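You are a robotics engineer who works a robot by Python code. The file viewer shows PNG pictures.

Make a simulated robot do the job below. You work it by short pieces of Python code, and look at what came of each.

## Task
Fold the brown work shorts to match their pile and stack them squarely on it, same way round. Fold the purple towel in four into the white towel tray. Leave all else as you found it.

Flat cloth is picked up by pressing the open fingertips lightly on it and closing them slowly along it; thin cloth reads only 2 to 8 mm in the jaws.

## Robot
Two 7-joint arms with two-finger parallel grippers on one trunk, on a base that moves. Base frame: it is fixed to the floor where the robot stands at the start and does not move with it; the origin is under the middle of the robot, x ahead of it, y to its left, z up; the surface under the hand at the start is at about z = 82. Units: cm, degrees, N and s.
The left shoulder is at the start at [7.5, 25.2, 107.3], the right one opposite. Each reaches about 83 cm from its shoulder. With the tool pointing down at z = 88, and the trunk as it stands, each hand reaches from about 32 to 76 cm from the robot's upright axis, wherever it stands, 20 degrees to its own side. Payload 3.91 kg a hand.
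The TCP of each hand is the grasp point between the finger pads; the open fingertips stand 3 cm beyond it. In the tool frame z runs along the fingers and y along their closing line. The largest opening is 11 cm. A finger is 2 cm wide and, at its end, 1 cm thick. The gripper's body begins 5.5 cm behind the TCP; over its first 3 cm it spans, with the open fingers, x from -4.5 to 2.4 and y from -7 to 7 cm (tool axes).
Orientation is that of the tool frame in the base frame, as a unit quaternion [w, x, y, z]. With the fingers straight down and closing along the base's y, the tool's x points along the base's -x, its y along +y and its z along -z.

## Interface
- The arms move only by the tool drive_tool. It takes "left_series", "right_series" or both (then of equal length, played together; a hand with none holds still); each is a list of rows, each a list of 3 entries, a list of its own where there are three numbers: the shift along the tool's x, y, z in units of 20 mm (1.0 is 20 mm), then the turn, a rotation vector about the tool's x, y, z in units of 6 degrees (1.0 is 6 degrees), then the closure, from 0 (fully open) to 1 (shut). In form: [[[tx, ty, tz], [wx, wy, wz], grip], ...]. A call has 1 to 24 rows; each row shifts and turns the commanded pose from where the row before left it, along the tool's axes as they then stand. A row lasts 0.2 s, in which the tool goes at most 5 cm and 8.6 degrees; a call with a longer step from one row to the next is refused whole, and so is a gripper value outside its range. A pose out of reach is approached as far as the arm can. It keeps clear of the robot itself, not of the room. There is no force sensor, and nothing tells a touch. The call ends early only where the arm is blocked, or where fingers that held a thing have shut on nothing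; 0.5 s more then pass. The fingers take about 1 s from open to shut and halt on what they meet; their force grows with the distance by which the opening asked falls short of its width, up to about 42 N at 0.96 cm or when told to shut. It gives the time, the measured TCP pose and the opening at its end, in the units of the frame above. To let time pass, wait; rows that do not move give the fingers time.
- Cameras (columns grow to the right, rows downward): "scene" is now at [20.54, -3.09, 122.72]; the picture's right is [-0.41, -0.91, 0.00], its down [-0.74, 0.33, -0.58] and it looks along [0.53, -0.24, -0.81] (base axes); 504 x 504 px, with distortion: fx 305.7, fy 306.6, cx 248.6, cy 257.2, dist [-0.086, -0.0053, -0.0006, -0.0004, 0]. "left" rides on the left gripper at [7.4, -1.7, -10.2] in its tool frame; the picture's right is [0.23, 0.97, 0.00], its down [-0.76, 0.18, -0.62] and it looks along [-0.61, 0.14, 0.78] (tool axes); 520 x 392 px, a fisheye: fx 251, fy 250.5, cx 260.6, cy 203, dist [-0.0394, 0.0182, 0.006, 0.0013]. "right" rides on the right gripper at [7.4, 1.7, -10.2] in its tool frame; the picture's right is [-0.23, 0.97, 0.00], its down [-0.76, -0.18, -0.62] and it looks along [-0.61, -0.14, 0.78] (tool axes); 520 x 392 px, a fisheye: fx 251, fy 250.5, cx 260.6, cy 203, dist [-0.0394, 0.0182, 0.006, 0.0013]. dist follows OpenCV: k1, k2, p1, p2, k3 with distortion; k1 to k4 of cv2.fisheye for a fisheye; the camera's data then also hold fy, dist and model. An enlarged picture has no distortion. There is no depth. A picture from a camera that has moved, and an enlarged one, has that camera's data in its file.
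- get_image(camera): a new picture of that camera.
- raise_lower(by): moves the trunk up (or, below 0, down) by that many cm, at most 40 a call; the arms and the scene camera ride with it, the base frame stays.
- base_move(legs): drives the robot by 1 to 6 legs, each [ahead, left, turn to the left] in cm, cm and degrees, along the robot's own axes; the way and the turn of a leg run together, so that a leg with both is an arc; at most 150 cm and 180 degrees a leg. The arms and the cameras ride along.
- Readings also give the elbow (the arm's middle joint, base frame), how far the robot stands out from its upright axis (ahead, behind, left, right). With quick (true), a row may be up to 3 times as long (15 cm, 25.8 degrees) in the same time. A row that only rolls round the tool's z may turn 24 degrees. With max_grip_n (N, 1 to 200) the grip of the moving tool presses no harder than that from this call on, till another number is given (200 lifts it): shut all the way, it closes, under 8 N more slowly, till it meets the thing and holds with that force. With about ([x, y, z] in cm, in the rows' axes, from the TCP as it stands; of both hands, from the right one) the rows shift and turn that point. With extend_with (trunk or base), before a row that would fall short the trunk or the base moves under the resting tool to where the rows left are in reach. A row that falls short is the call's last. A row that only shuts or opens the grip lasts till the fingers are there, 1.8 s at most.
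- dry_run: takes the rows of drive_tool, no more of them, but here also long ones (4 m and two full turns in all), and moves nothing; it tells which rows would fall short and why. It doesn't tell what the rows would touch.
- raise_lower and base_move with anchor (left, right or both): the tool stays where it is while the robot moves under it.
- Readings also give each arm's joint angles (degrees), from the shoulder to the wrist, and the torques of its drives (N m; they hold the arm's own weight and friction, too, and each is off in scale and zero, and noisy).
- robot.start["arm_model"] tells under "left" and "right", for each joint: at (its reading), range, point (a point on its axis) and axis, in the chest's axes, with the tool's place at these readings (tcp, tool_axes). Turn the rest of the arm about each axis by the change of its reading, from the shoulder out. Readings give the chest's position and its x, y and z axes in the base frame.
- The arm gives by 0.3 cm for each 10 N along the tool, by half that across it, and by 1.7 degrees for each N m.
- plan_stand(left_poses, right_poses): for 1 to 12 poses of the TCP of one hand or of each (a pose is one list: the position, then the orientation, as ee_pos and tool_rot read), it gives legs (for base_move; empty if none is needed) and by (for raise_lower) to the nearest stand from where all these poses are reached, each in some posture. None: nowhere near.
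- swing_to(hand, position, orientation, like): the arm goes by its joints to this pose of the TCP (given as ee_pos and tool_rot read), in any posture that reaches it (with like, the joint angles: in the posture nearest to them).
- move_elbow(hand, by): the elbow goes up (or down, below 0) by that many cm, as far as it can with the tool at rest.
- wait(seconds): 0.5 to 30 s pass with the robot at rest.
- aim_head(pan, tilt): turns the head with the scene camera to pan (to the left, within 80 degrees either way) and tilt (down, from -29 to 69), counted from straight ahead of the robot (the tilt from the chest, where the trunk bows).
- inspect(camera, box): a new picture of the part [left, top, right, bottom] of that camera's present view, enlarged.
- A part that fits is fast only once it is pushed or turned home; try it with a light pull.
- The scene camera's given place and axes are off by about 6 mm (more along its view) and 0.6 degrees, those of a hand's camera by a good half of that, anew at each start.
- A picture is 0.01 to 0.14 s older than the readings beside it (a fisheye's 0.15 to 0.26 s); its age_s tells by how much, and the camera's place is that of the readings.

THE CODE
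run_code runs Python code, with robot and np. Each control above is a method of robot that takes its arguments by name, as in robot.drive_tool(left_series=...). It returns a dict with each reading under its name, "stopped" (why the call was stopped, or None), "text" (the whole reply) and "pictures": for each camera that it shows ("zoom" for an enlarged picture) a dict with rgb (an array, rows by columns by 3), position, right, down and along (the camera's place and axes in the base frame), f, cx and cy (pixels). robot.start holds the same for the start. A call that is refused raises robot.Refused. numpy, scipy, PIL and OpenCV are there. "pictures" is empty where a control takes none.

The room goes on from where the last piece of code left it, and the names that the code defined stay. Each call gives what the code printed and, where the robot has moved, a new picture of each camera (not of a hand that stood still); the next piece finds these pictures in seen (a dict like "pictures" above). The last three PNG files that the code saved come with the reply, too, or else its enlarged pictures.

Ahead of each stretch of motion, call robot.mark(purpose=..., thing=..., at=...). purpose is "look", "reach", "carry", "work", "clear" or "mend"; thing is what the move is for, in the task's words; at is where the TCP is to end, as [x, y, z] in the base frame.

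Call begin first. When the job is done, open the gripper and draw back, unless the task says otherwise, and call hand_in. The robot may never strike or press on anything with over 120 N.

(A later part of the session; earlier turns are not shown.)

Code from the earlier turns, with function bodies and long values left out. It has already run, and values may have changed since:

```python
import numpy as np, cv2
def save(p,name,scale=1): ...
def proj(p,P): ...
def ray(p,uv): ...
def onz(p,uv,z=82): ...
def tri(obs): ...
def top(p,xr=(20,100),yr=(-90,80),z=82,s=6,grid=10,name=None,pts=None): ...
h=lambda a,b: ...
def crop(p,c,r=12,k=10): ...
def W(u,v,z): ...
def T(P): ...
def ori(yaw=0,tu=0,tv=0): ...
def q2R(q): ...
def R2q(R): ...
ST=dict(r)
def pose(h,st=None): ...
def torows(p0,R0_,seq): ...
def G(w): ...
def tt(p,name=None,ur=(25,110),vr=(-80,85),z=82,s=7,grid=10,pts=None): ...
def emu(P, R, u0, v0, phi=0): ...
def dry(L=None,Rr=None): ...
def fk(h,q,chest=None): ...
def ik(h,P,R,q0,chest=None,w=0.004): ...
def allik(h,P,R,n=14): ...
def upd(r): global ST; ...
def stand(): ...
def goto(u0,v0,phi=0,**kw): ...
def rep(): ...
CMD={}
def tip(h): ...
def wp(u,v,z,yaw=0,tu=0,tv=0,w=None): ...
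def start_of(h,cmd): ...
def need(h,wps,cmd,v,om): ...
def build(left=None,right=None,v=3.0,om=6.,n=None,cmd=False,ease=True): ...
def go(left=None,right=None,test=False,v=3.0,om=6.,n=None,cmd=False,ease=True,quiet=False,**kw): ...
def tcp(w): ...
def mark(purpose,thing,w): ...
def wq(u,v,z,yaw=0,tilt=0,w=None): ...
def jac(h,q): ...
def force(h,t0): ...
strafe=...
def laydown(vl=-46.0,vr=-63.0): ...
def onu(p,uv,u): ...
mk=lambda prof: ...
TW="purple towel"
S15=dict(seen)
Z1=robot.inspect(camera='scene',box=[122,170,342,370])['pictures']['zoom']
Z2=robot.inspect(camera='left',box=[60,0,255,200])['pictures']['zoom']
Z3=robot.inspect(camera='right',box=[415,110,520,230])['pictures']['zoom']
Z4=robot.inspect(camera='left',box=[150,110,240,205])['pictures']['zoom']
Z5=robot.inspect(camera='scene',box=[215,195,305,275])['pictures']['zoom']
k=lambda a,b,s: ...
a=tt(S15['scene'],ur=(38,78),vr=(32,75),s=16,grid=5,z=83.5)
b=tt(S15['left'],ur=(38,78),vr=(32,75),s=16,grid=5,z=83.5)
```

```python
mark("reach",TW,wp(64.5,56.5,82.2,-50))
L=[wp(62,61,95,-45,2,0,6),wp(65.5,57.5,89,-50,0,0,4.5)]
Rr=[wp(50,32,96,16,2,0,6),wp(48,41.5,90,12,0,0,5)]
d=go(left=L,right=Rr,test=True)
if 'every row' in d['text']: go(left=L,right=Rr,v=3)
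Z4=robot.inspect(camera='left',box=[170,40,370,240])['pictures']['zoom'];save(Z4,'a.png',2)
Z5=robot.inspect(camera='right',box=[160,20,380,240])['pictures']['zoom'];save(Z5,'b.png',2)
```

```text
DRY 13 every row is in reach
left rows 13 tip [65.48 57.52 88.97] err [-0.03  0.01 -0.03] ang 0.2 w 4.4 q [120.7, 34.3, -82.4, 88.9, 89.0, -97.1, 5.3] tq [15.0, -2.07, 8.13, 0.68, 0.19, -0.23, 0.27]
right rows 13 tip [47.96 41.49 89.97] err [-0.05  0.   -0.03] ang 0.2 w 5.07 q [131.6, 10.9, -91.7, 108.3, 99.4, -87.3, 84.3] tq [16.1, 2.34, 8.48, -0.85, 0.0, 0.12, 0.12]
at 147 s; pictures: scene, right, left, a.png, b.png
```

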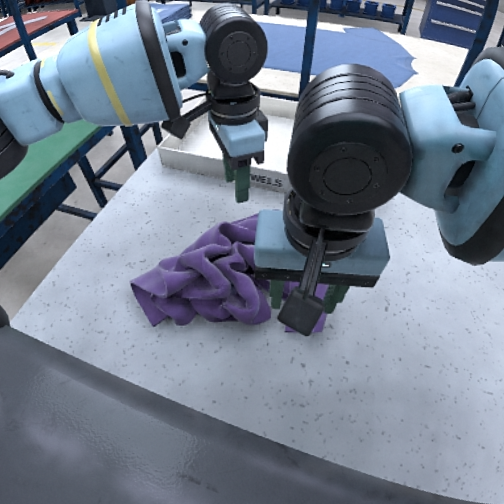

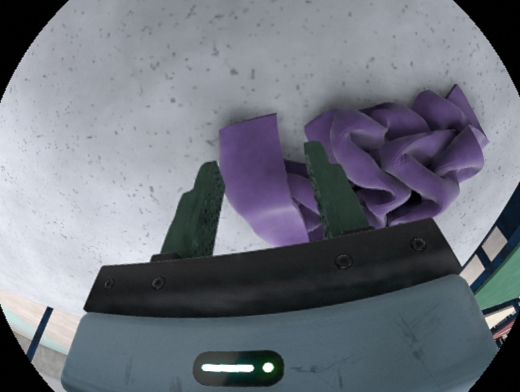

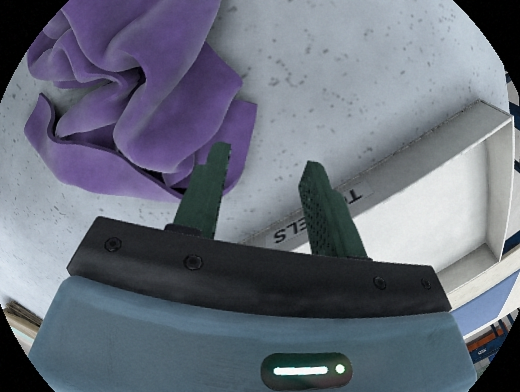

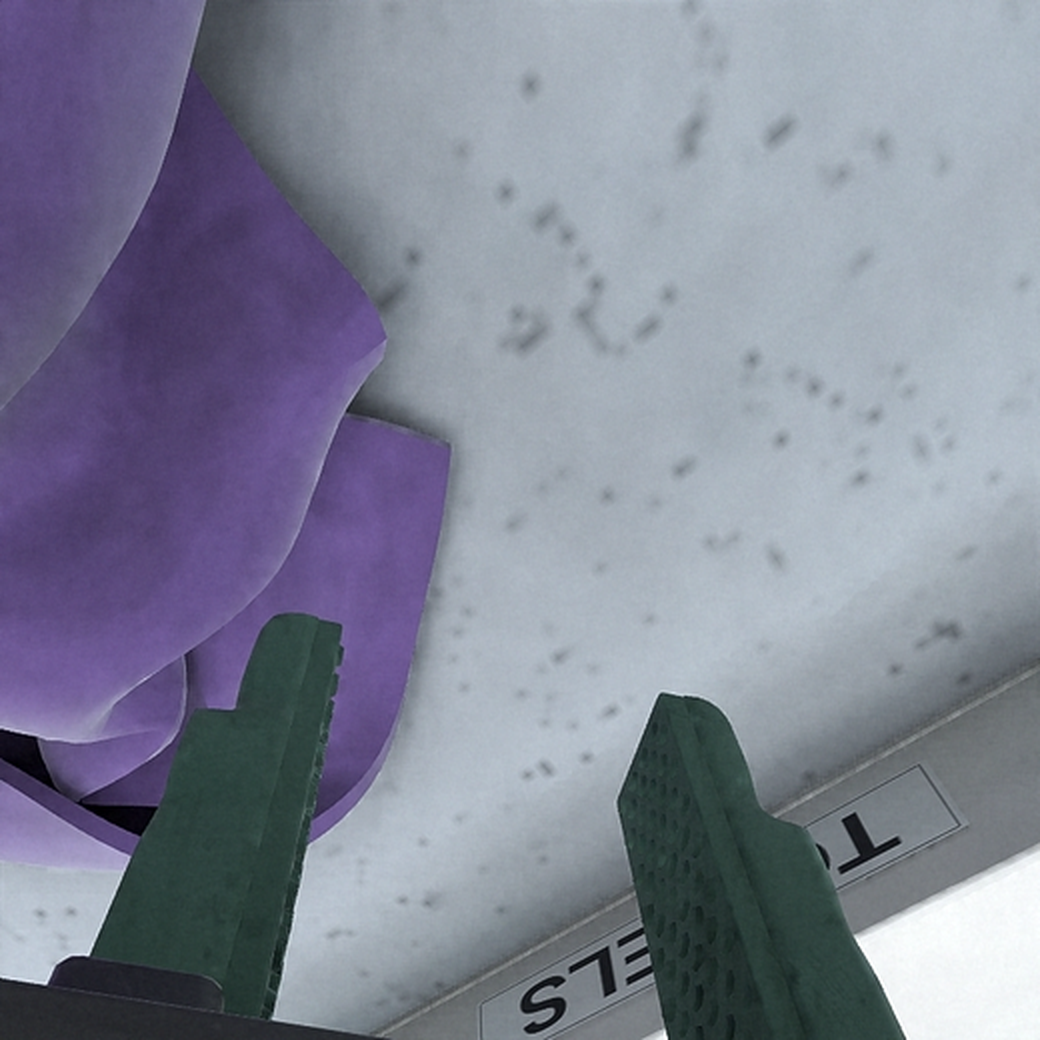

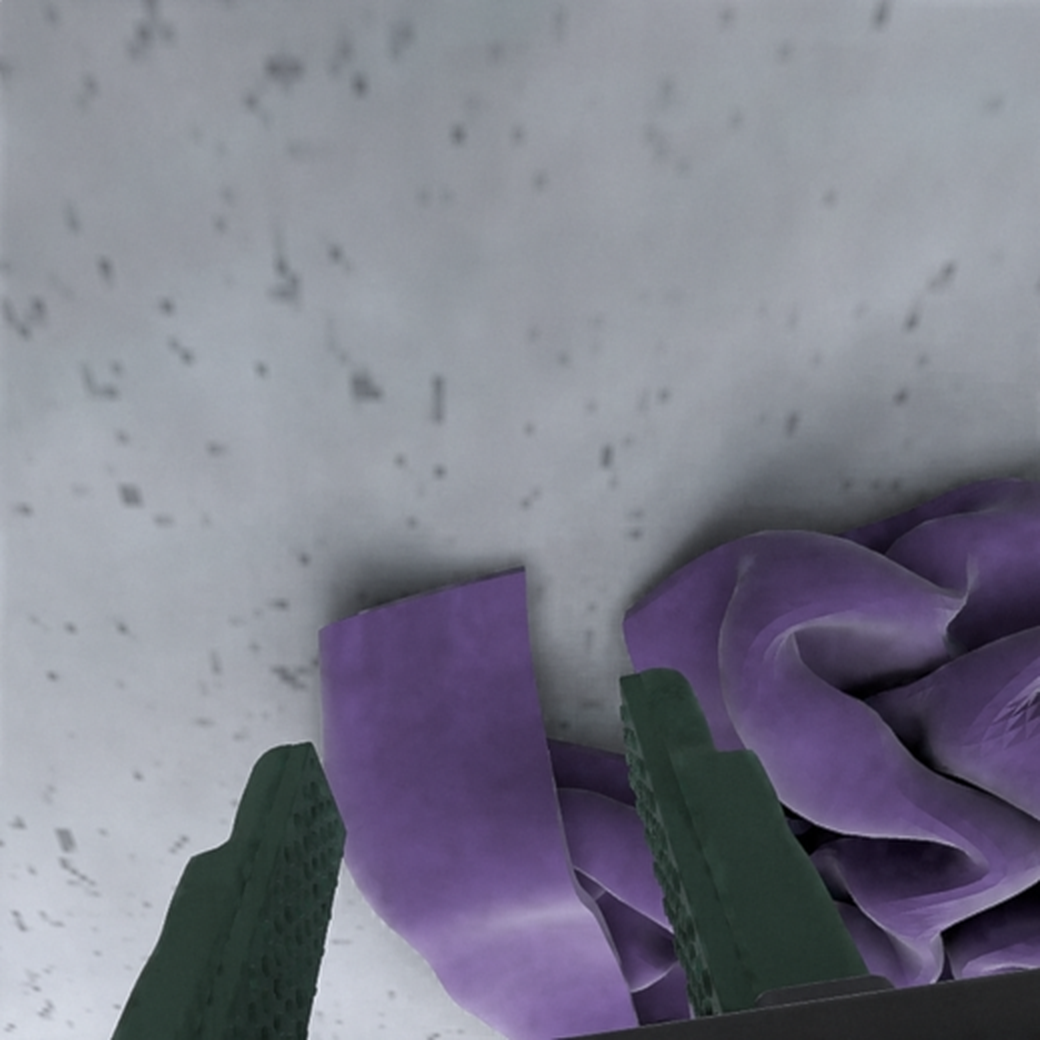

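```python
S16=dict(seen)
for n,o in dict(B=[(Z4,k(451,443,2)),(Z2,k(971,937,2))],F=[(Z4,k(386,340,2)),(Z2,k(961,921,2))],A=[(Z5,k(525,570,2)),(Z3,k(472,332,2))],A2=[(Z5,k(321,632,2)),(Z3,k(297,335,2))]).items():
    X,e=tri(o);print(n,T(X),e)
print(T(onz(Z4,[k(451,443,2),k(436,555,2),k(415,660,2),k(345,415,2)],82.6)))
print(T(onz(Z4,[k(340,430,2),k(295,540,2),k(240,610,2)],83.8)))
print(T(onz(Z5,[k(525,570,2),k(321,632,2),k(624,618,2)],82.3)))
a=tt(S16['left'],ur=(55,75),vr=(45,65),s=30,grid=1,z=82.6);b=tt(S16['right'],ur=(40,60),vr=(33,53),s=30,grid=1,z=82.3)
save(np.hstack([a,b]),'c.png')
```

```text
B [63.55 58.52 82.9 ] [0.12, 0.12]
F [61.38 58.91 84.34] [0.1, 0.1]
A [47.07 42.92 83.28] [0.07, 0.07]
A2 [48.47 38.09 83.38] [0.13, 0.13]
[[63.66 58.58 82.6 ]
 [65.17 57.06 82.6 ]
 [66.71 55.31 82.6 ]
 [62.12 57.33 82.6 ]]
[[62.09 57.4  83.8 ]
 [63.04 55.47 83.8 ]
 [63.42 53.69 83.8 ]]
[[47.32 42.96 82.3 ]
 [48.75 37.88 82.3 ]
 [48.54 45.44 82.3 ]]
at 147 s; pictures: c.png
```

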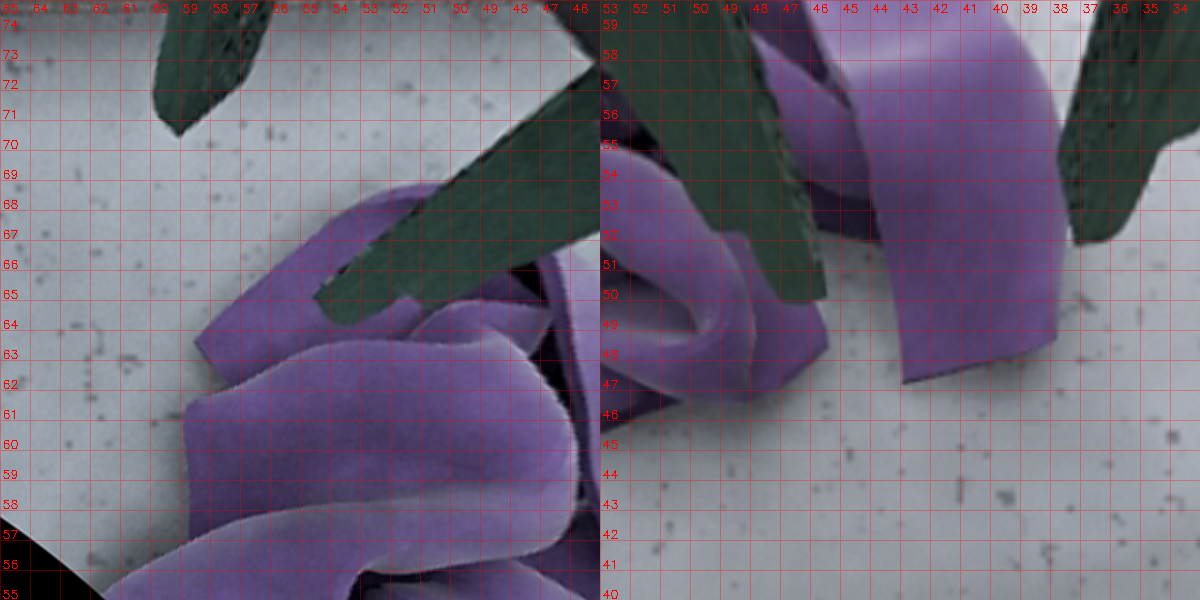

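```python
L=[wp(66.2,57.2,85,-46,0,0,4.4),wp(65.4,56.4,83.1,-46,0,0,4.4),wp(65.2,56.2,82.05,-46,0,0,4.4)]
Rr=[wp(48.6,42.2,86.3,9,0,0,4.1),wp(48.7,42.3,83.5,9,0,0,4.1),wp(48.7,42.3,81.65,9,0,0,4.1)]
go(left=L,right=Rr,cmd=True,v=1.3)
Z4=robot.inspect(camera='left',box=[180,70,370,240])['pictures']['zoom']
Z5=robot.inspect(camera='right',box=[170,70,360,240])['pictures']['zoom'];save(np.hstack([Z4['rgb'],Z5['rgb']]),'b.png',1.5)
```

```text
left rows 8 tip [65.16 56.2  82.43] err [-0.04  0.01  0.38] ang 0.2 w 4.4 q [114.5, 33.1, -84.4, 89.2, 84.1, -91.5, 10.2] tq [11.62, -1.81, 6.47, 0.63, 0.19, -0.19, 0.23]
right rows 8 tip [48.71 42.3  82.17] err [-0.01  0.04  0.52] ang 0.8 w 4.09 q [125.4, 8.4, -99.1, 105.7, 91.0, -81.6, 87.4] tq [12.67, 0.17, 4.39, 0.0, 0.13, 0.6, 0.2]
at 149 s; pictures: scene, right, left, b.png
```

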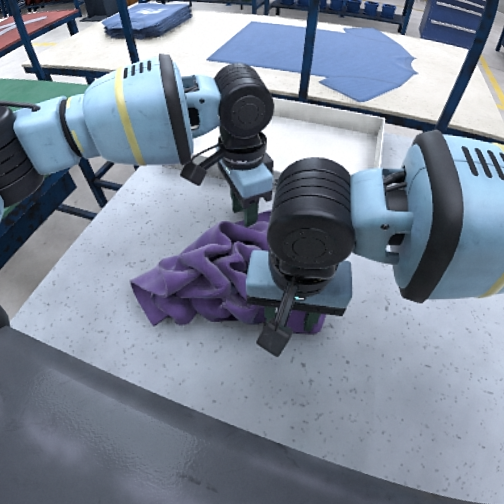

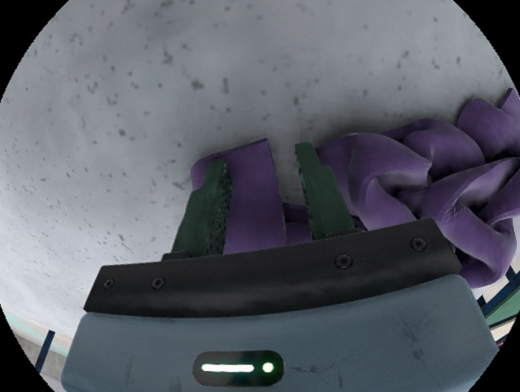

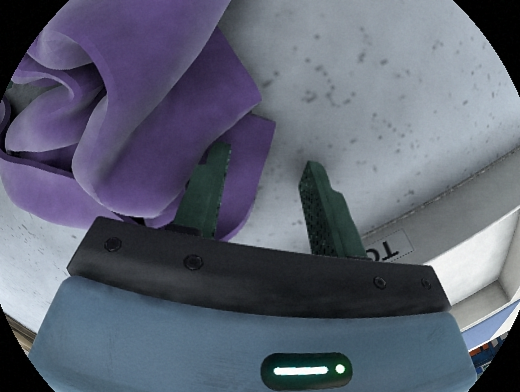

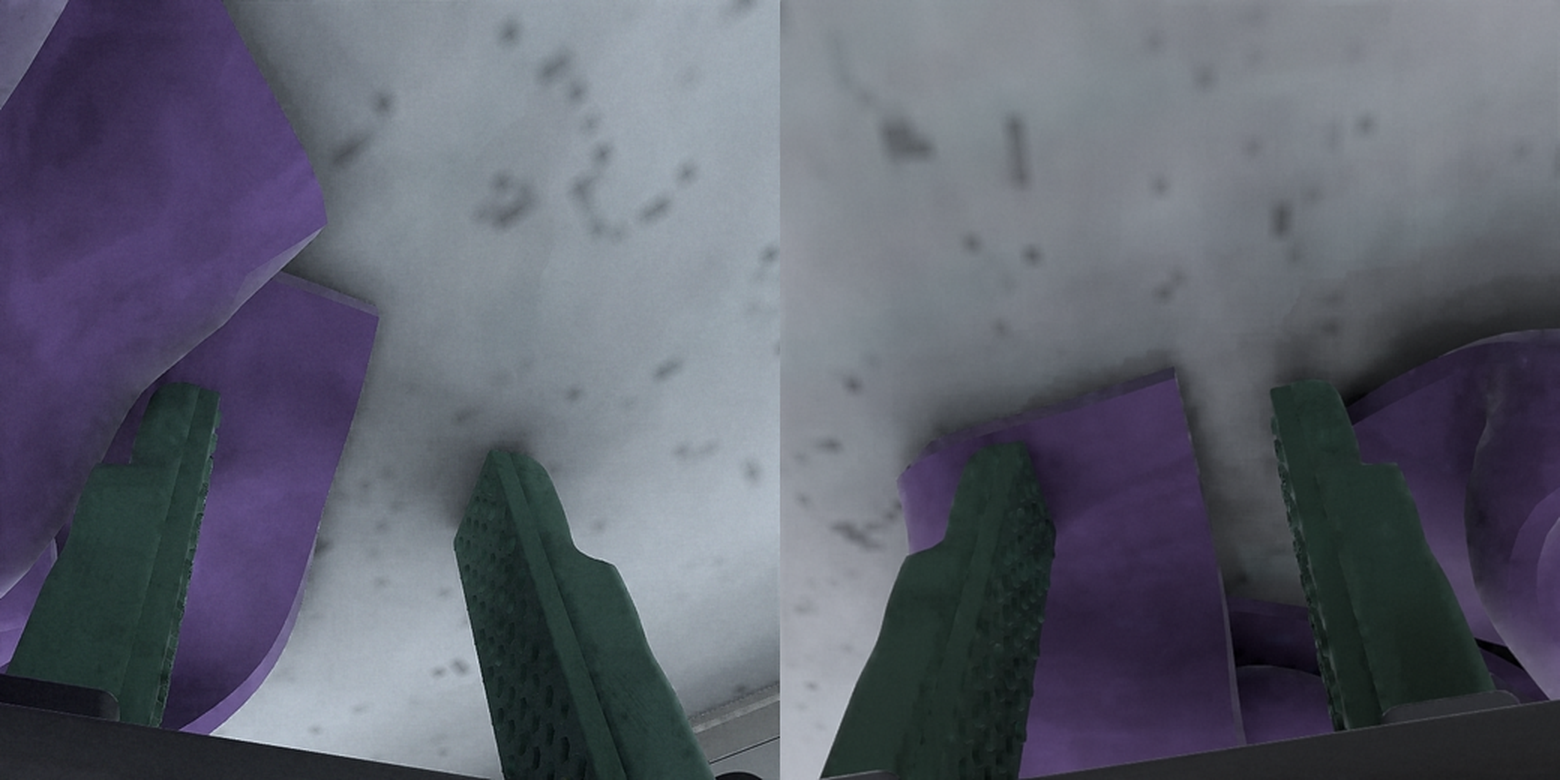

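```python
go(left=[wp(65.5,56.5,82.05,-46,0,0,0)],right=[wp(48.7,42.3,81.8,9,0,0,0)],n=10,cmd=True,ease=False)
Z4=robot.inspect(camera='left',box=[180,70,370,240])['pictures']['zoom']
Z5=robot.inspect(camera='right',box=[170,70,360,240])['pictures']['zoom'];save(np.hstack([Z4['rgb'],Z5['rgb']]),'b.png',1.5)
```

```text
left rows 10 tip [65.36 56.32 82.43] err [-0.14 -0.17  0.38] ang 0.3 w 0.28 q [114.4, 33.2, -84.2, 88.8, 84.0, -91.5, 10.0] tq [11.98, -0.06, 5.99, 0.49, -0.24, -0.23, 0.23]
right rows 10 tip [48.67 42.25 82.16] err [-0.05 -0.05  0.36] ang 0.4 w 0.25 q [125.1, 9.0, -98.8, 106.2, 90.7, -81.2, 87.4] tq [13.54, 0.12, 5.54, 0.04, 0.17, 0.48, 0.18]
at 153 s; pictures: scene, right, left, b.png
```

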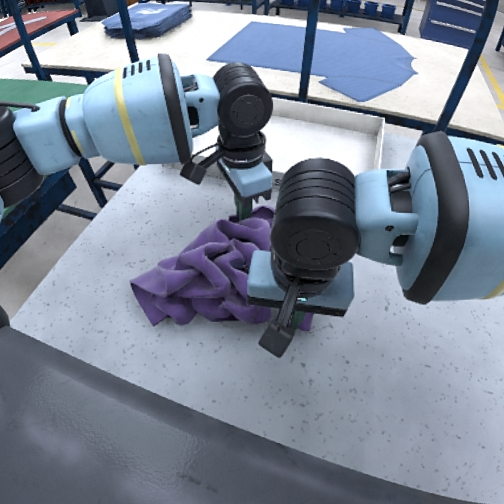

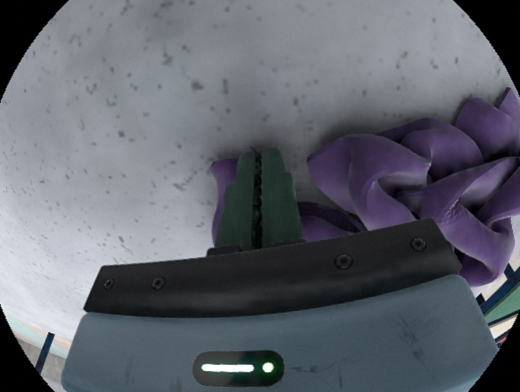

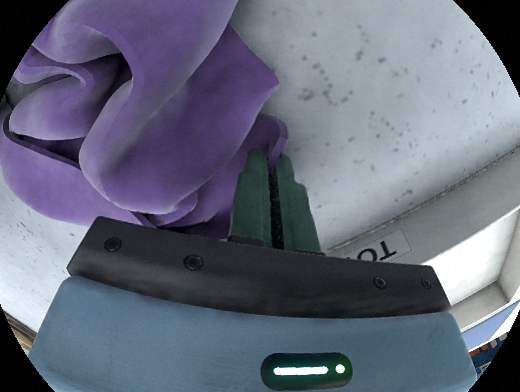

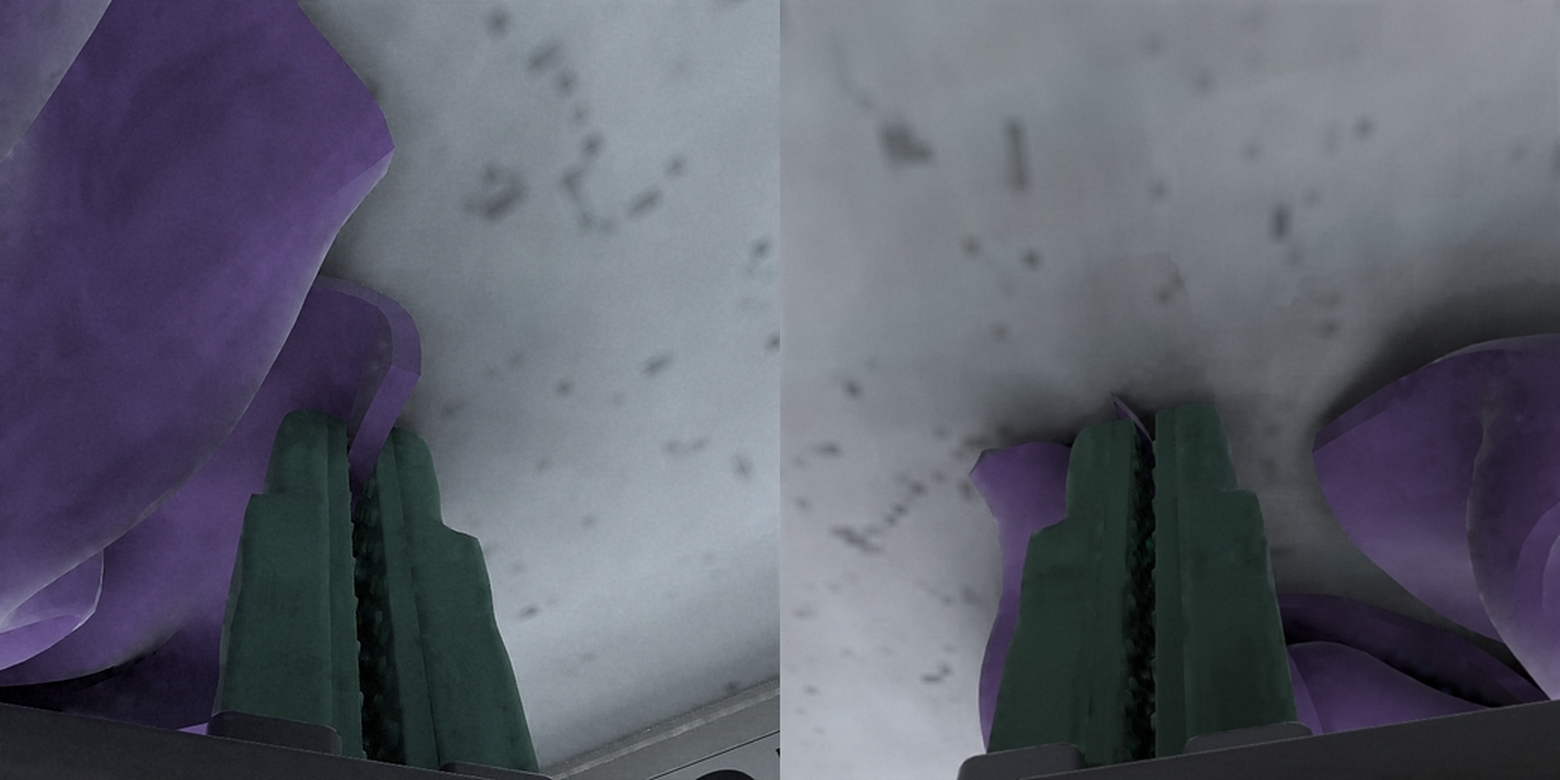

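```python
mark("work",TW,wp(55,40,130,90,60))
L=[wp(66.3,57.2,88,-48,0,0),wp(64,57.5,98,-68,8,0),wp(59,55.5,114,-90,30,0)]
Rr=[wp(48.7,40.5,88,18,0,0),wp(52.5,34,98,55,8,0),wp(59,29,114,90,30,0)]
d=go(left=L,right=Rr,cmd=True,test=True)
if 'every row' in d['text']: go(left=L,right=Rr,cmd=True,v=2.4,om=6)
```

```text
DRY 17 right hand would fall short: row 15, 16, 17 (row 15: the arm would meet the robot's body; short by 1.5 cm and 3.0 degrees; the last pose is in reach with the trunk moved by 5.0 cm; with extend_with the robot looks for a place from which the rows are in reach)
at 153 s; pictures: scene
```

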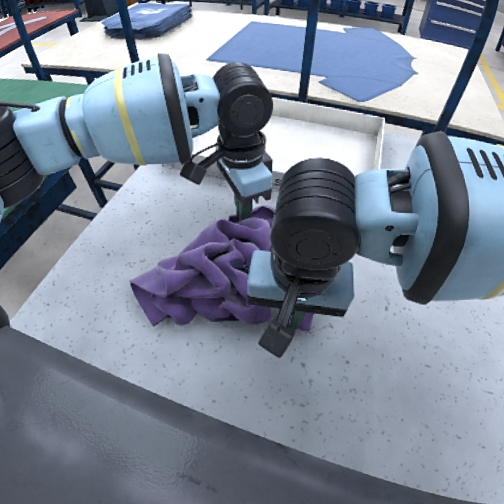

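```python
L=[wp(66.3,57.2,88,-48,0,0),wp(64.5,57.5,96,-68,8,0),wp(61,55.5,106,-90,28,0)]
Rr=[wp(48.7,40.5,88,18,0,0),wp(53,34,96,55,8,0),wp(61,29,106,90,28,0)]
d=go(left=L,right=Rr,cmd=True,test=True)
if 'every row' in d['text']:
    go(left=L,right=Rr,cmd=True,v=2.4,om=6)
    if min(ST['left_grip_width'],ST['right_grip_width'])>0.12:
        upd(robot.raise_lower(by=17.5)); rep(); print(ST['chest axes'],ST['trunk travel left (down, up)'])
        for h_ in CMD: CMD[h_]=pose(h_)
```

```text
DRY 17 every row is in reach
left rows 17 tip [ 60.97  55.48 106.02] err [-0.02 -0.02  0.02] ang 0.1 w 0.25 q [136.6, 39.5, -74.4, 113.8, 83.6, -100.9, -17.2] tq [11.96, -2.83, 7.02, -1.27, -0.33, -0.14, 0.17]
right rows 17 tip [ 61.03  28.93 106.04] err [ 0.03 -0.06  0.04] ang 0.3 w 0.22 q [144.5, 30.6, -84.3, 109.1, 86.7, -94.1, -12.2] tq [16.16, 0.55, 7.65, -2.34, -0.56, 0.11, 0.14]
left [ 59.73  55.45 125.87] z [ 0.47  0.   -0.88] y [0.88 0.   0.47] w 0.25 [100.0, 32.3, -63.3, 99.9, 70.1, -105.5, -29.4] elb [ 38.89  80.08 128.39]
right [ 59.77  28.99 125.89] z [ 0.47  0.   -0.88] y [-0.88  0.   -0.47] w 0.22 [104.3, 24.4, -69.3, 95.1, 71.6, -102.3, -25.4] elb [ 39.62   2.92 130.5 ]
t 159.7 stand (np.float64(8.63), np.float64(39.69), np.float64(-0.3)) chest [  7.09  39.75 126.06]
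[[0.9682, -0.2111, -0.1343], [0.213, 0.9771, 0.0], [0.1312, -0.0286, 0.9909]] [-51.1, 0.3]
at 160 s; pictures: scene, right, left
```

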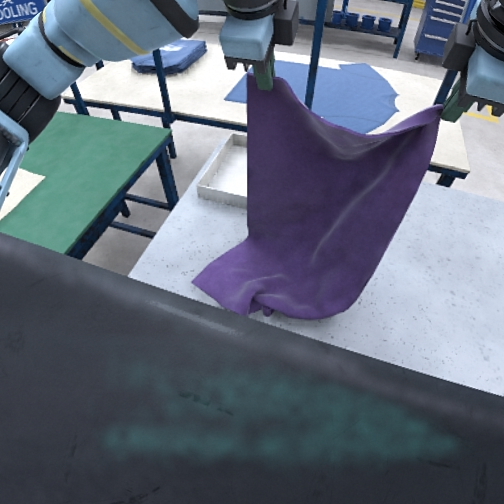

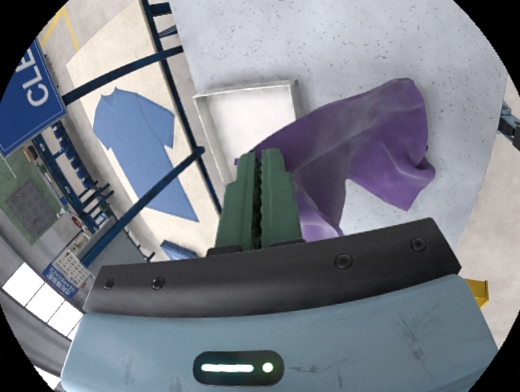

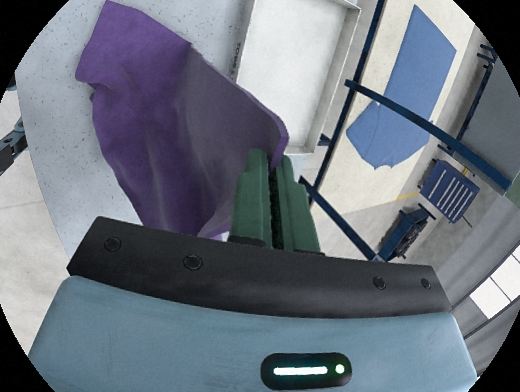

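```python
S17=dict(seen); print(T(S17['scene']['position']),T(S17['scene']['along']),ST['head pan, tilt'],tip('left'),tip('right'))
e=onu(S17['scene'],[(266,80),(283,79),(297,100),(320,118),(345,130),(368,134),(390,127),(415,114),(440,106)],61);print(e,np.linalg.norm(np.diff(e,axis=0),axis=1).sum())
print(T(onz(S17['left'],[(108,1),(76,78),(190,43)],82.4)))
L=[wp(60,56.5,135,-90,50,0),wp(60,56.8,147,-90,70,0)]
Rr=[wp(60,28,135,90,50,0),wp(60,27.6,147,90,70,0)]
d=go(left=L,right=Rr,test=True)
```

```text
[ 16.97  42.26 142.68] [ 0.55  0.19 -0.81] [20.0, 54.0] [ 61.13  55.46 123.22] [ 61.17  28.99 123.24]
[[ 61.    54.99 123.01]
 [ 61.    52.49 123.53]
 [ 61.    50.14 120.85]
 [ 61.    46.36 118.76]
 [ 61.    42.35 117.66]
 [ 61.    38.94 117.8 ]
 [ 61.    36.3  119.57]
 [ 61.    33.75 122.18]
 [ 61.    31.13 123.98]] 28.01614729531113
[[48.35 67.42 82.4 ]
 [42.78 52.83 82.4 ]
 [65.44 59.35 82.4 ]]
DRY 9 every row is in reach
at 162 s; pictures: scene
```

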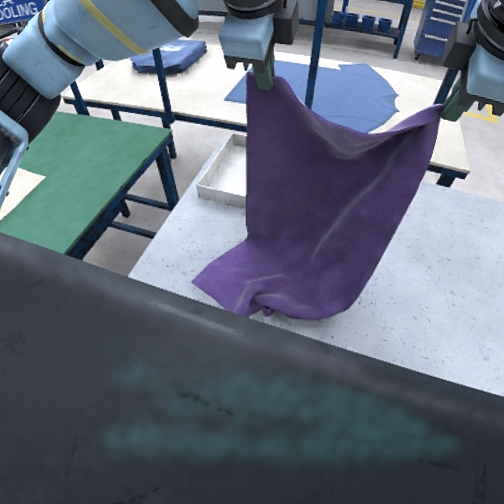

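```python
go(left=L,right=Rr,v=2.4,om=5)
```

```text
left rows 11 tip [ 59.75  56.89 147.28] err [-0.26  0.09  0.26] ang 0.3 w 0.25 q [119.1, 36.3, -61.1, 108.5, 52.6, -97.8, -30.0] tq [11.64, -2.83, 6.42, -1.8, -0.85, 0.16, 0.18]
right rows 11 tip [ 59.74  27.64 147.29] err [-0.27  0.04  0.28] ang 0.2 w 0.22 q [124.2, 28.8, -68.2, 104.5, 53.4, -95.9, -24.2] tq [15.13, 1.2, 7.2, -2.57, -1.14, 0.5, 0.19]
at 164 s; pictures: scene, right, left
```

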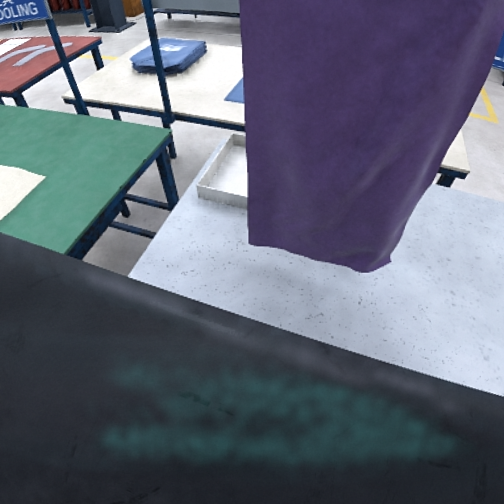

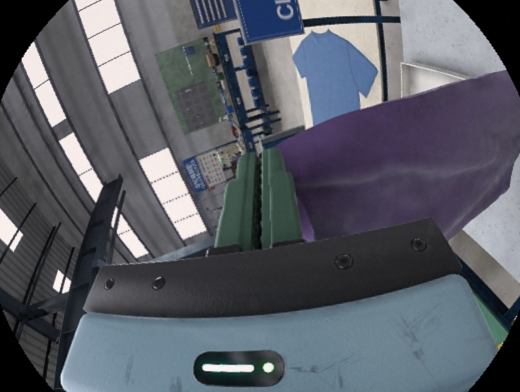

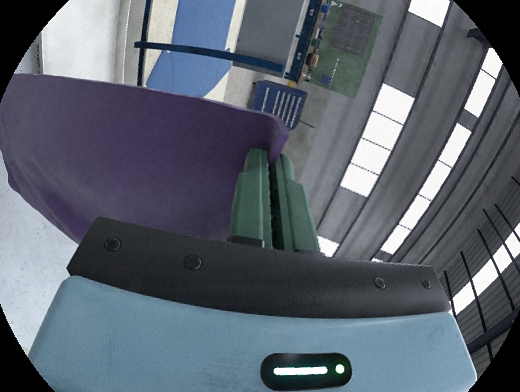

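```python
print(onu(seen['scene'],[(249,244),(300,257),(368,272),(390,264),(243,0),(497,0)],61))
mark("carry",TW,wp(60,10,147,90,70))
strafe(-30)
upd(robot.aim_head(pan=0,tilt=28))
Z4=robot.inspect(camera='scene',box=[150,300,350,440])['pictures']['zoom'];save(Z4,'b.png',2)
```

```text
[[ 61.    57.57  83.88]
 [ 61.    44.78  84.28]
 [ 61.    29.11  85.65]
 [ 61.    25.87  90.35]
 [ 61.    58.4  132.77]
 [ 61.    29.38 138.01]]
stand (np.float64(8.19), np.float64(9.92), np.float64(-0.4)) t 167.7
{'left': (array([ 59.57,  27.24, 147.25]), 0.25), 'right': (array([ 59.54,  -2.02, 147.27]), 0.22)}
at 169 s; pictures: scene, right, left, b.png
```

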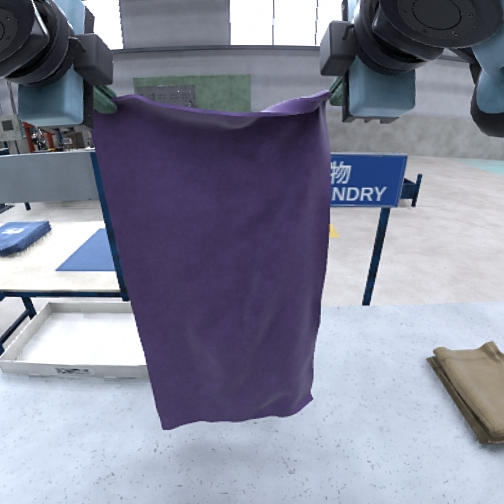

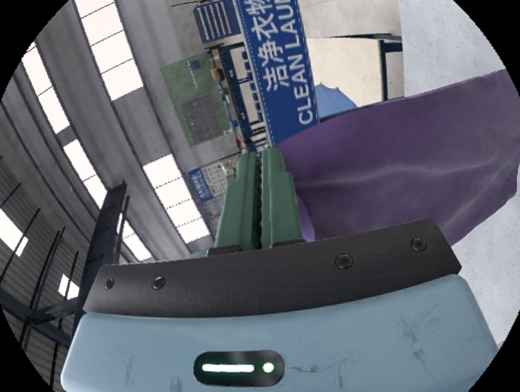

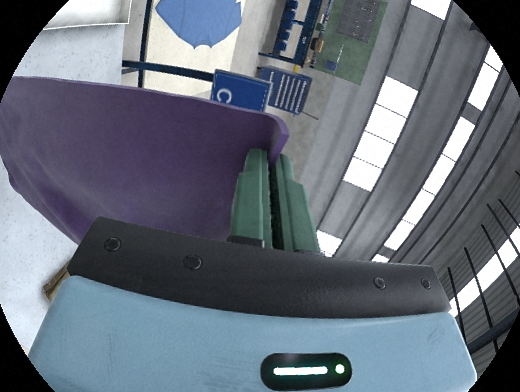

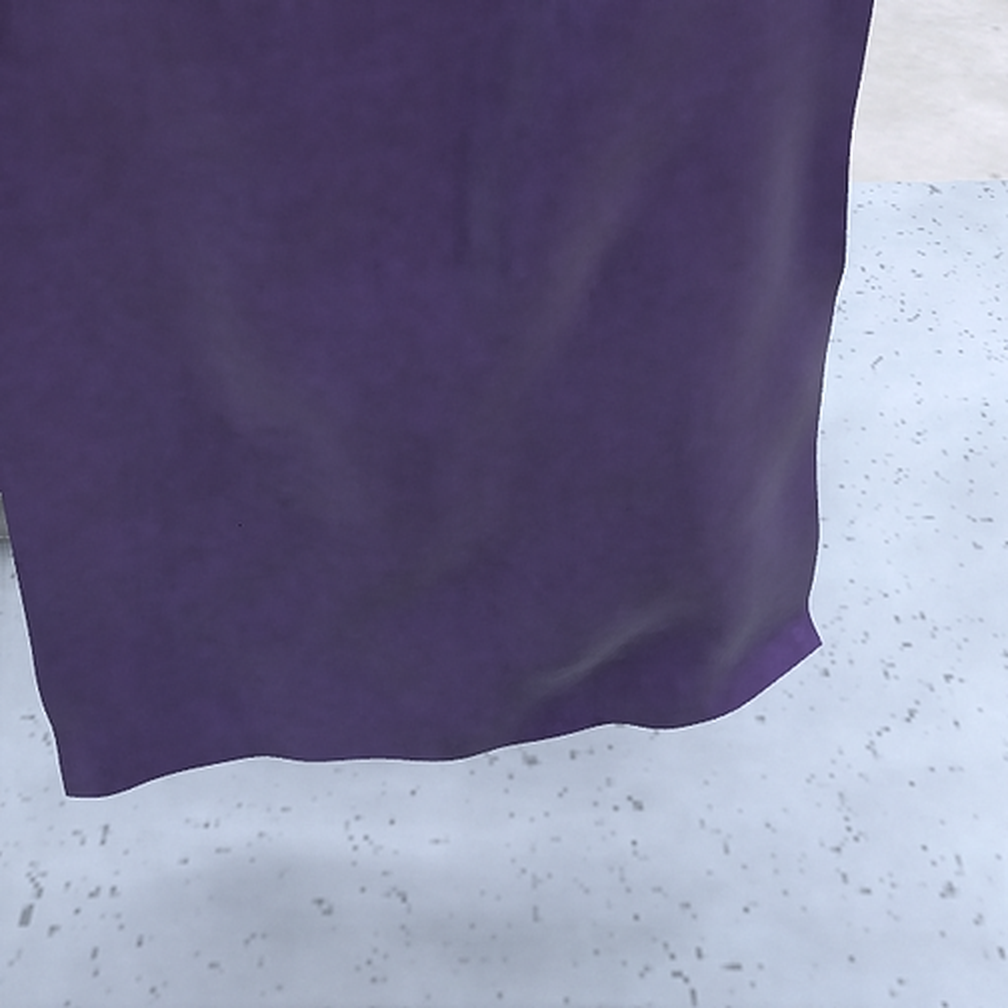

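```python
S18=dict(seen)
for u in (60,62): print(onu(S18['scene'],[(163,430),(230,421),(290,415),(314,399),(93,112),(330,95),(329,200),(109,200),(230,115)],u))
Za=robot.inspect(camera='scene',box=[70,60,370,200])['pictures']['zoom'];save(Za,'a.png',2)
```

```text
[[ 60.    28.58  80.91]
 [ 60.    13.25  84.51]
 [ 60.     0.2   86.33]
 [ 60.    -4.44  91.59]
 [ 60.    28.59 145.59]
 [ 60.    -0.73 147.2 ]
 [ 60.    -2.03 133.93]
 [ 60.    28.66 134.16]
 [ 60.    11.47 144.81]]
[[ 62.    29.51  77.69]
 [ 62.    13.42  81.47]
 [ 62.    -0.27  83.38]
 [ 62.    -5.14  88.89]
 [ 62.    29.51 145.53]
 [ 62.    -1.24 147.23]
 [ 62.    -2.6  133.3 ]
 [ 62.    29.58 133.54]
 [ 62.    11.56 144.71]]
at 172 s; pictures: a.png
```

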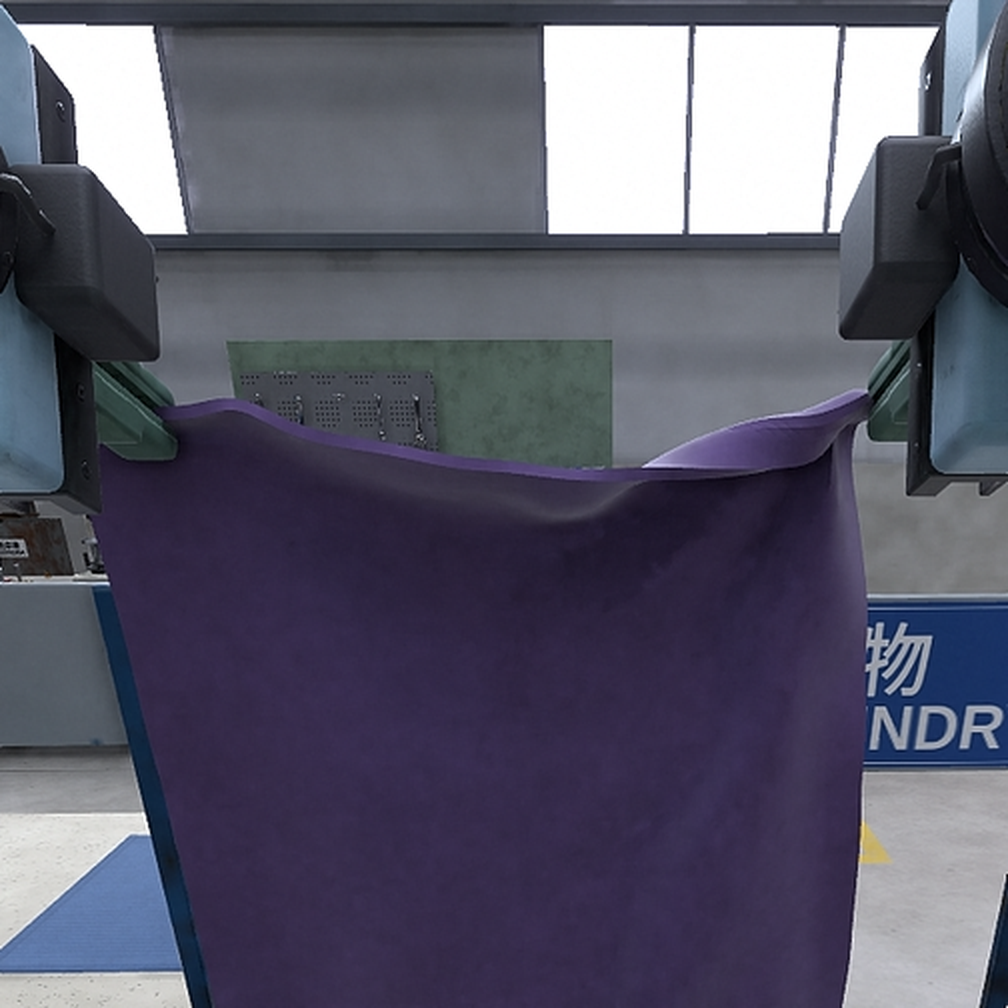

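```python
VL,VR=27.4,-2.2
mk2=lambda prof,dz=.1:([wp(u,VL,z+dz,-90,t,0) for u,z,t in prof],[wp(u,VR,z-dz,90,t,0) for u,z,t in prof])
for p0 in [(47,147,70),(47,147,50),(50,147,50),(50,147,35)]:
    L,Rr=mk2([p0,(55,140,55),(66,129,60),(79,116,65),(66,101,58),(55,88,55),(50,84.5,52)])
    go(left=L,right=Rr,test=True)
```

```text
DRY 35 right hand would fall short: row 3 (row 3: the arm would meet the robot's body; short by 0.8 cm and 0.0 degrees; another posture of the arm reaches the last pose; with extend_with the robot looks for a place from which the rows are in reach)
DRY 35 right hand would fall short: row 3 (row 3: the arm would meet the robot's body; short by 0.7 cm and 2.0 degrees; another posture of the arm reaches the last pose; with extend_with the robot looks for a place from which the rows are in reach)
DRY 33 every row is in reach
DRY 36 every row is in reach
at 172 s; pictures: scene
```

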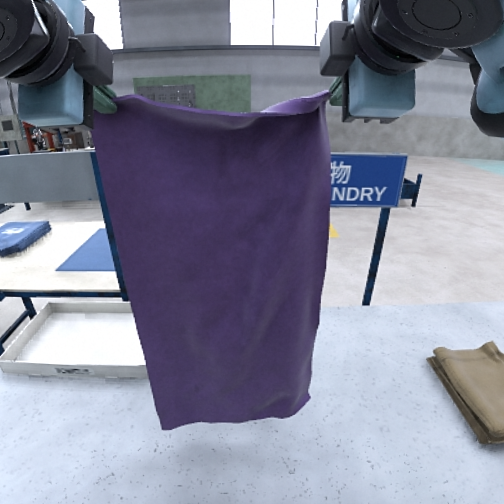

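```python
mark("work",TW,wp(50,12.6,84.5,90,52))
upd(robot.aim_head(pan=0,tilt=50))
L,Rr=mk2([(49.8,147,54)])
go(left=L,right=Rr,n=8)
L,Rr=mk2([(52.5,143.8,54),(57.5,138.5,55),(67,129,60),(78,117.5,64)])
d=go(left=L,right=Rr,cmd=True,test=True)
if 'every row' in d['text']: go(left=L,right=Rr,cmd=True,v=2.1)
```

```text
left rows 8 tip [ 53.18  27.29 147.13] err [ 3.21 -0.1  -0.23] ang 6.0 w 0.25 q [130.6, 38.6, -65.6, 110.1, 72.0, -103.3, -24.7] tq [9.9, -4.29, 6.14, -2.57, -0.7, -0.04, 0.17]
right rows 8 tip [ 53.89  -2.2  147.02] err [ 3.9  -0.01 -0.18] ang 7.0 w 0.22 q [130.4, 29.1, -67.2, 106.1, 68.2, -103.2, -21.0] tq [14.56, 1.1, 6.51, -3.44, -0.91, 0.31, 0.16]
DRY 15 every row is in reach
left rows 21 tip [ 84.16  27.28 120.57] err [ 6.04 -0.13  2.71] ang 5.4 w 0.25 q [97.1, 27.2, -84.2, 72.9, 28.9, -52.2, -24.3] tq [16.55, -1.4, 7.72, 0.19, -0.58, 0.14, 0.22]
right rows 21 tip [ 85.31  -2.27 121.08] err [ 7.18 -0.06  3.36] ang 6.6 w 0.22 q [99.1, 16.4, -87.4, 63.2, 28.2, -50.9, -21.7] tq [23.11, 1.33, 7.92, 0.46, -0.88, 0.34, 0.2]
at 180 s; pictures: scene, right, left
```

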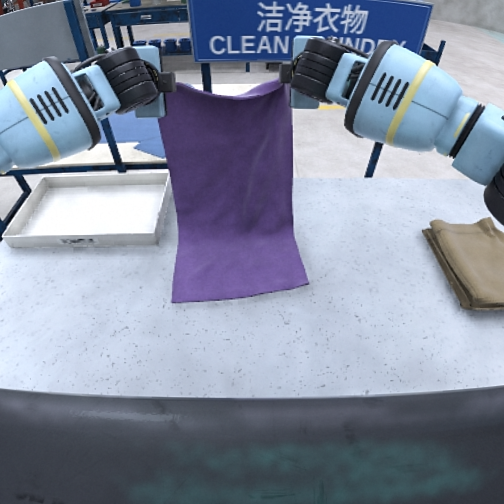

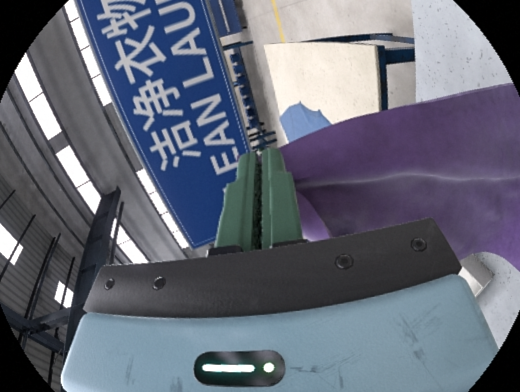

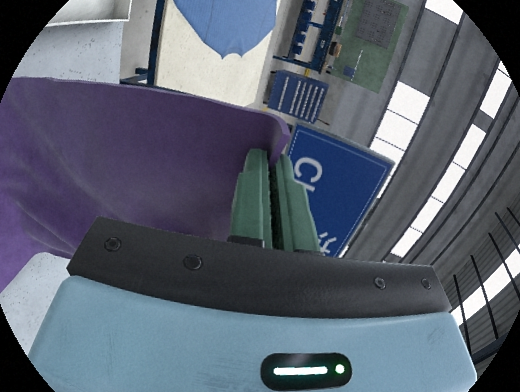

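```python
for h_ in CMD: CMD[h_]=pose(h_)
_go=go
def go(*a,**kw):
    r=_go(*a,**kw)
    if not kw.get('test'):
        for h_ in CMD:
            if np.linalg.norm(pose(h_)[0]-CMD[h_][0])>1.3:
                print('FELL SHORT',h_,[l for l in r['text'].split('\n') if 'short' in l or 'block' in l]); CMD[h_]=pose(h_)
    return r
S19=dict(seen); rep()
print(T(onz(S19['scene'],[(172,302),(240,297),(309,284),(178,250),(296,245)],82.2)))
a=tt(S19['scene'],ur=(45,100),vr=(-15,42),s=14,grid=5,z=82.2,name='a.png')
Za=robot.inspect(camera='scene',box=[130,70,340,320])['pictures']['zoom'];save(Za,'b.png',2)
```

```text
left [ 81.35  27.27 121.63] z [ 0.94  0.   -0.35] y [0.35 0.   0.94] w 0.25 [97.1, 27.2, -84.2, 72.9, 28.9, -52.2, -24.3] elb [ 40.22  47.27 125.72]
right [ 82.48  -2.26 122.08] z [ 0.94 -0.   -0.33] y [-0.33 -0.01 -0.94] w 0.22 [99.1, 16.4, -87.4, 63.2, 28.2, -50.9, -21.7] elb [ 41.1  -22.19 126.7 ]
t 179.5 stand (np.float64(8.19), np.float64(9.89), np.float64(-0.4)) chest [  6.79   9.91 126.05]
[[55.49 27.14 82.2 ]
 [56.71 11.24 82.2 ]
 [60.16 -5.55 82.2 ]
 [71.64 27.87 82.2 ]
 [72.99 -3.82 82.2 ]]
at 181 s; pictures: a.png, b.png
```

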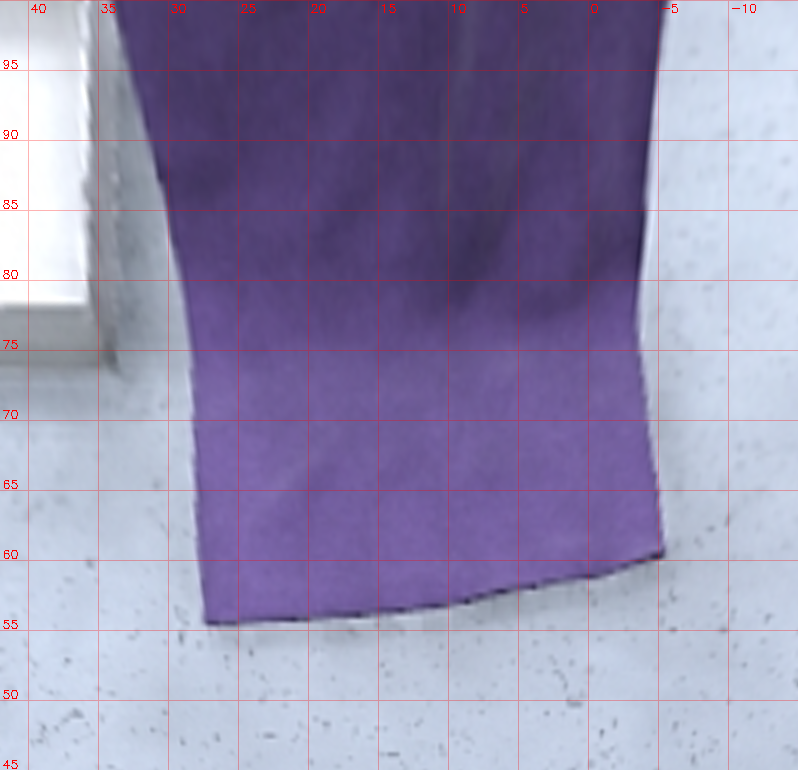

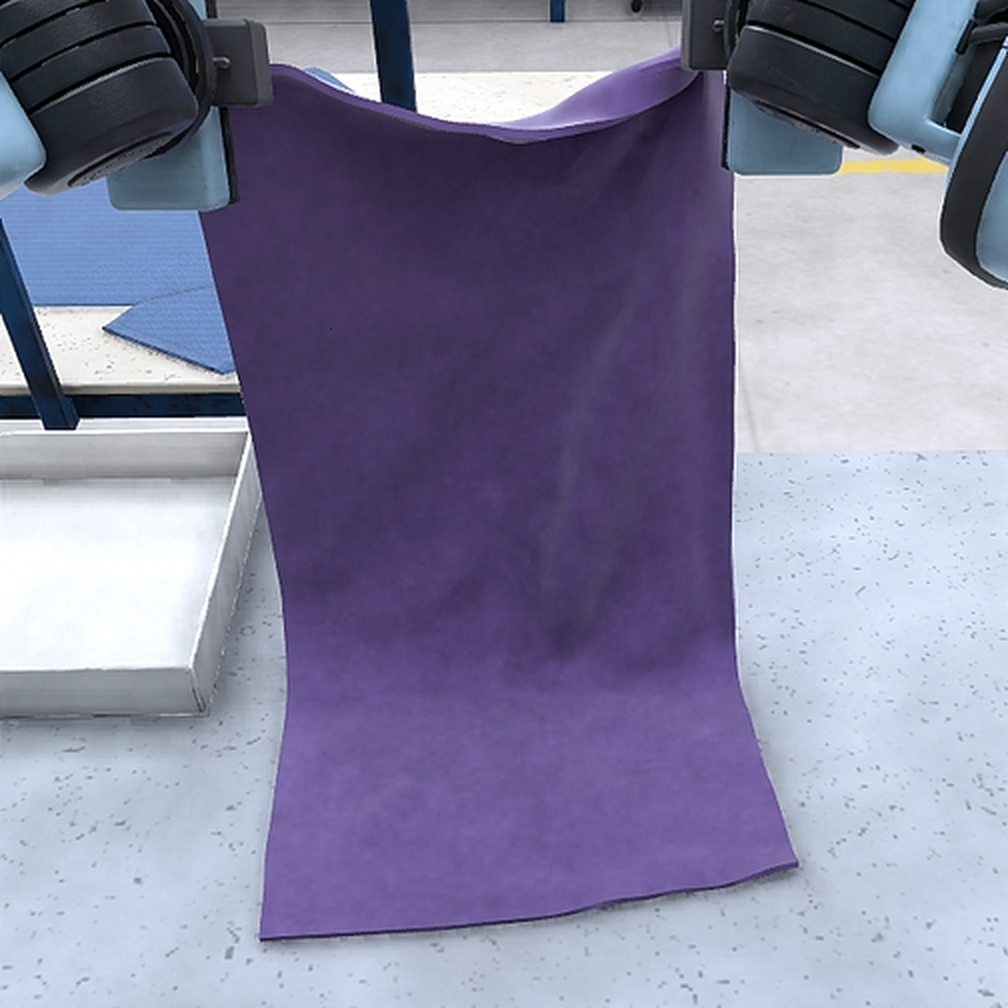

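```python
prof=[(85,114.5,68,0.1),(80.5,108,64,.3),(72,99.5,60,.6),(64,91,56,.9)]
mk3=lambda prof:([wp(u-1.6*f-.4,27.3-1.5*f,z+.1,-90+5*f,t,0) for u,z,t,f in prof],[wp(u+1.4*f+.4,-2.3-2.2*f,z-.1,90+5*f,t,0) for u,z,t,f in prof])
L,Rr=mk3(prof)
d=go(left=L,right=Rr,cmd=True,test=True)
if 'every row' in d['text']: go(left=L,right=Rr,cmd=True,v=2.1)
```

```text
DRY 15 every row is in reach
left rows 20 tip [62.35 26.   90.98] err [ 0.18  0.04 -0.13] ang 0.3 w 0.25 q [66.4, 39.2, -91.8, 107.7, 1.4, -69.2, 5.9] tq [11.64, 1.13, 7.04, 3.41, -0.53, -0.31, 0.24]
right rows 20 tip [65.81 -4.2  90.88] err [ 0.15  0.08 -0.03] ang 0.6 w 0.22 q [74.1, 31.8, -98.7, 98.1, 5.9, -64.8, 0.6] tq [17.29, 0.82, 7.86, 2.29, -0.67, 0.06, 0.11]
at 186 s; pictures: scene, right, left
```

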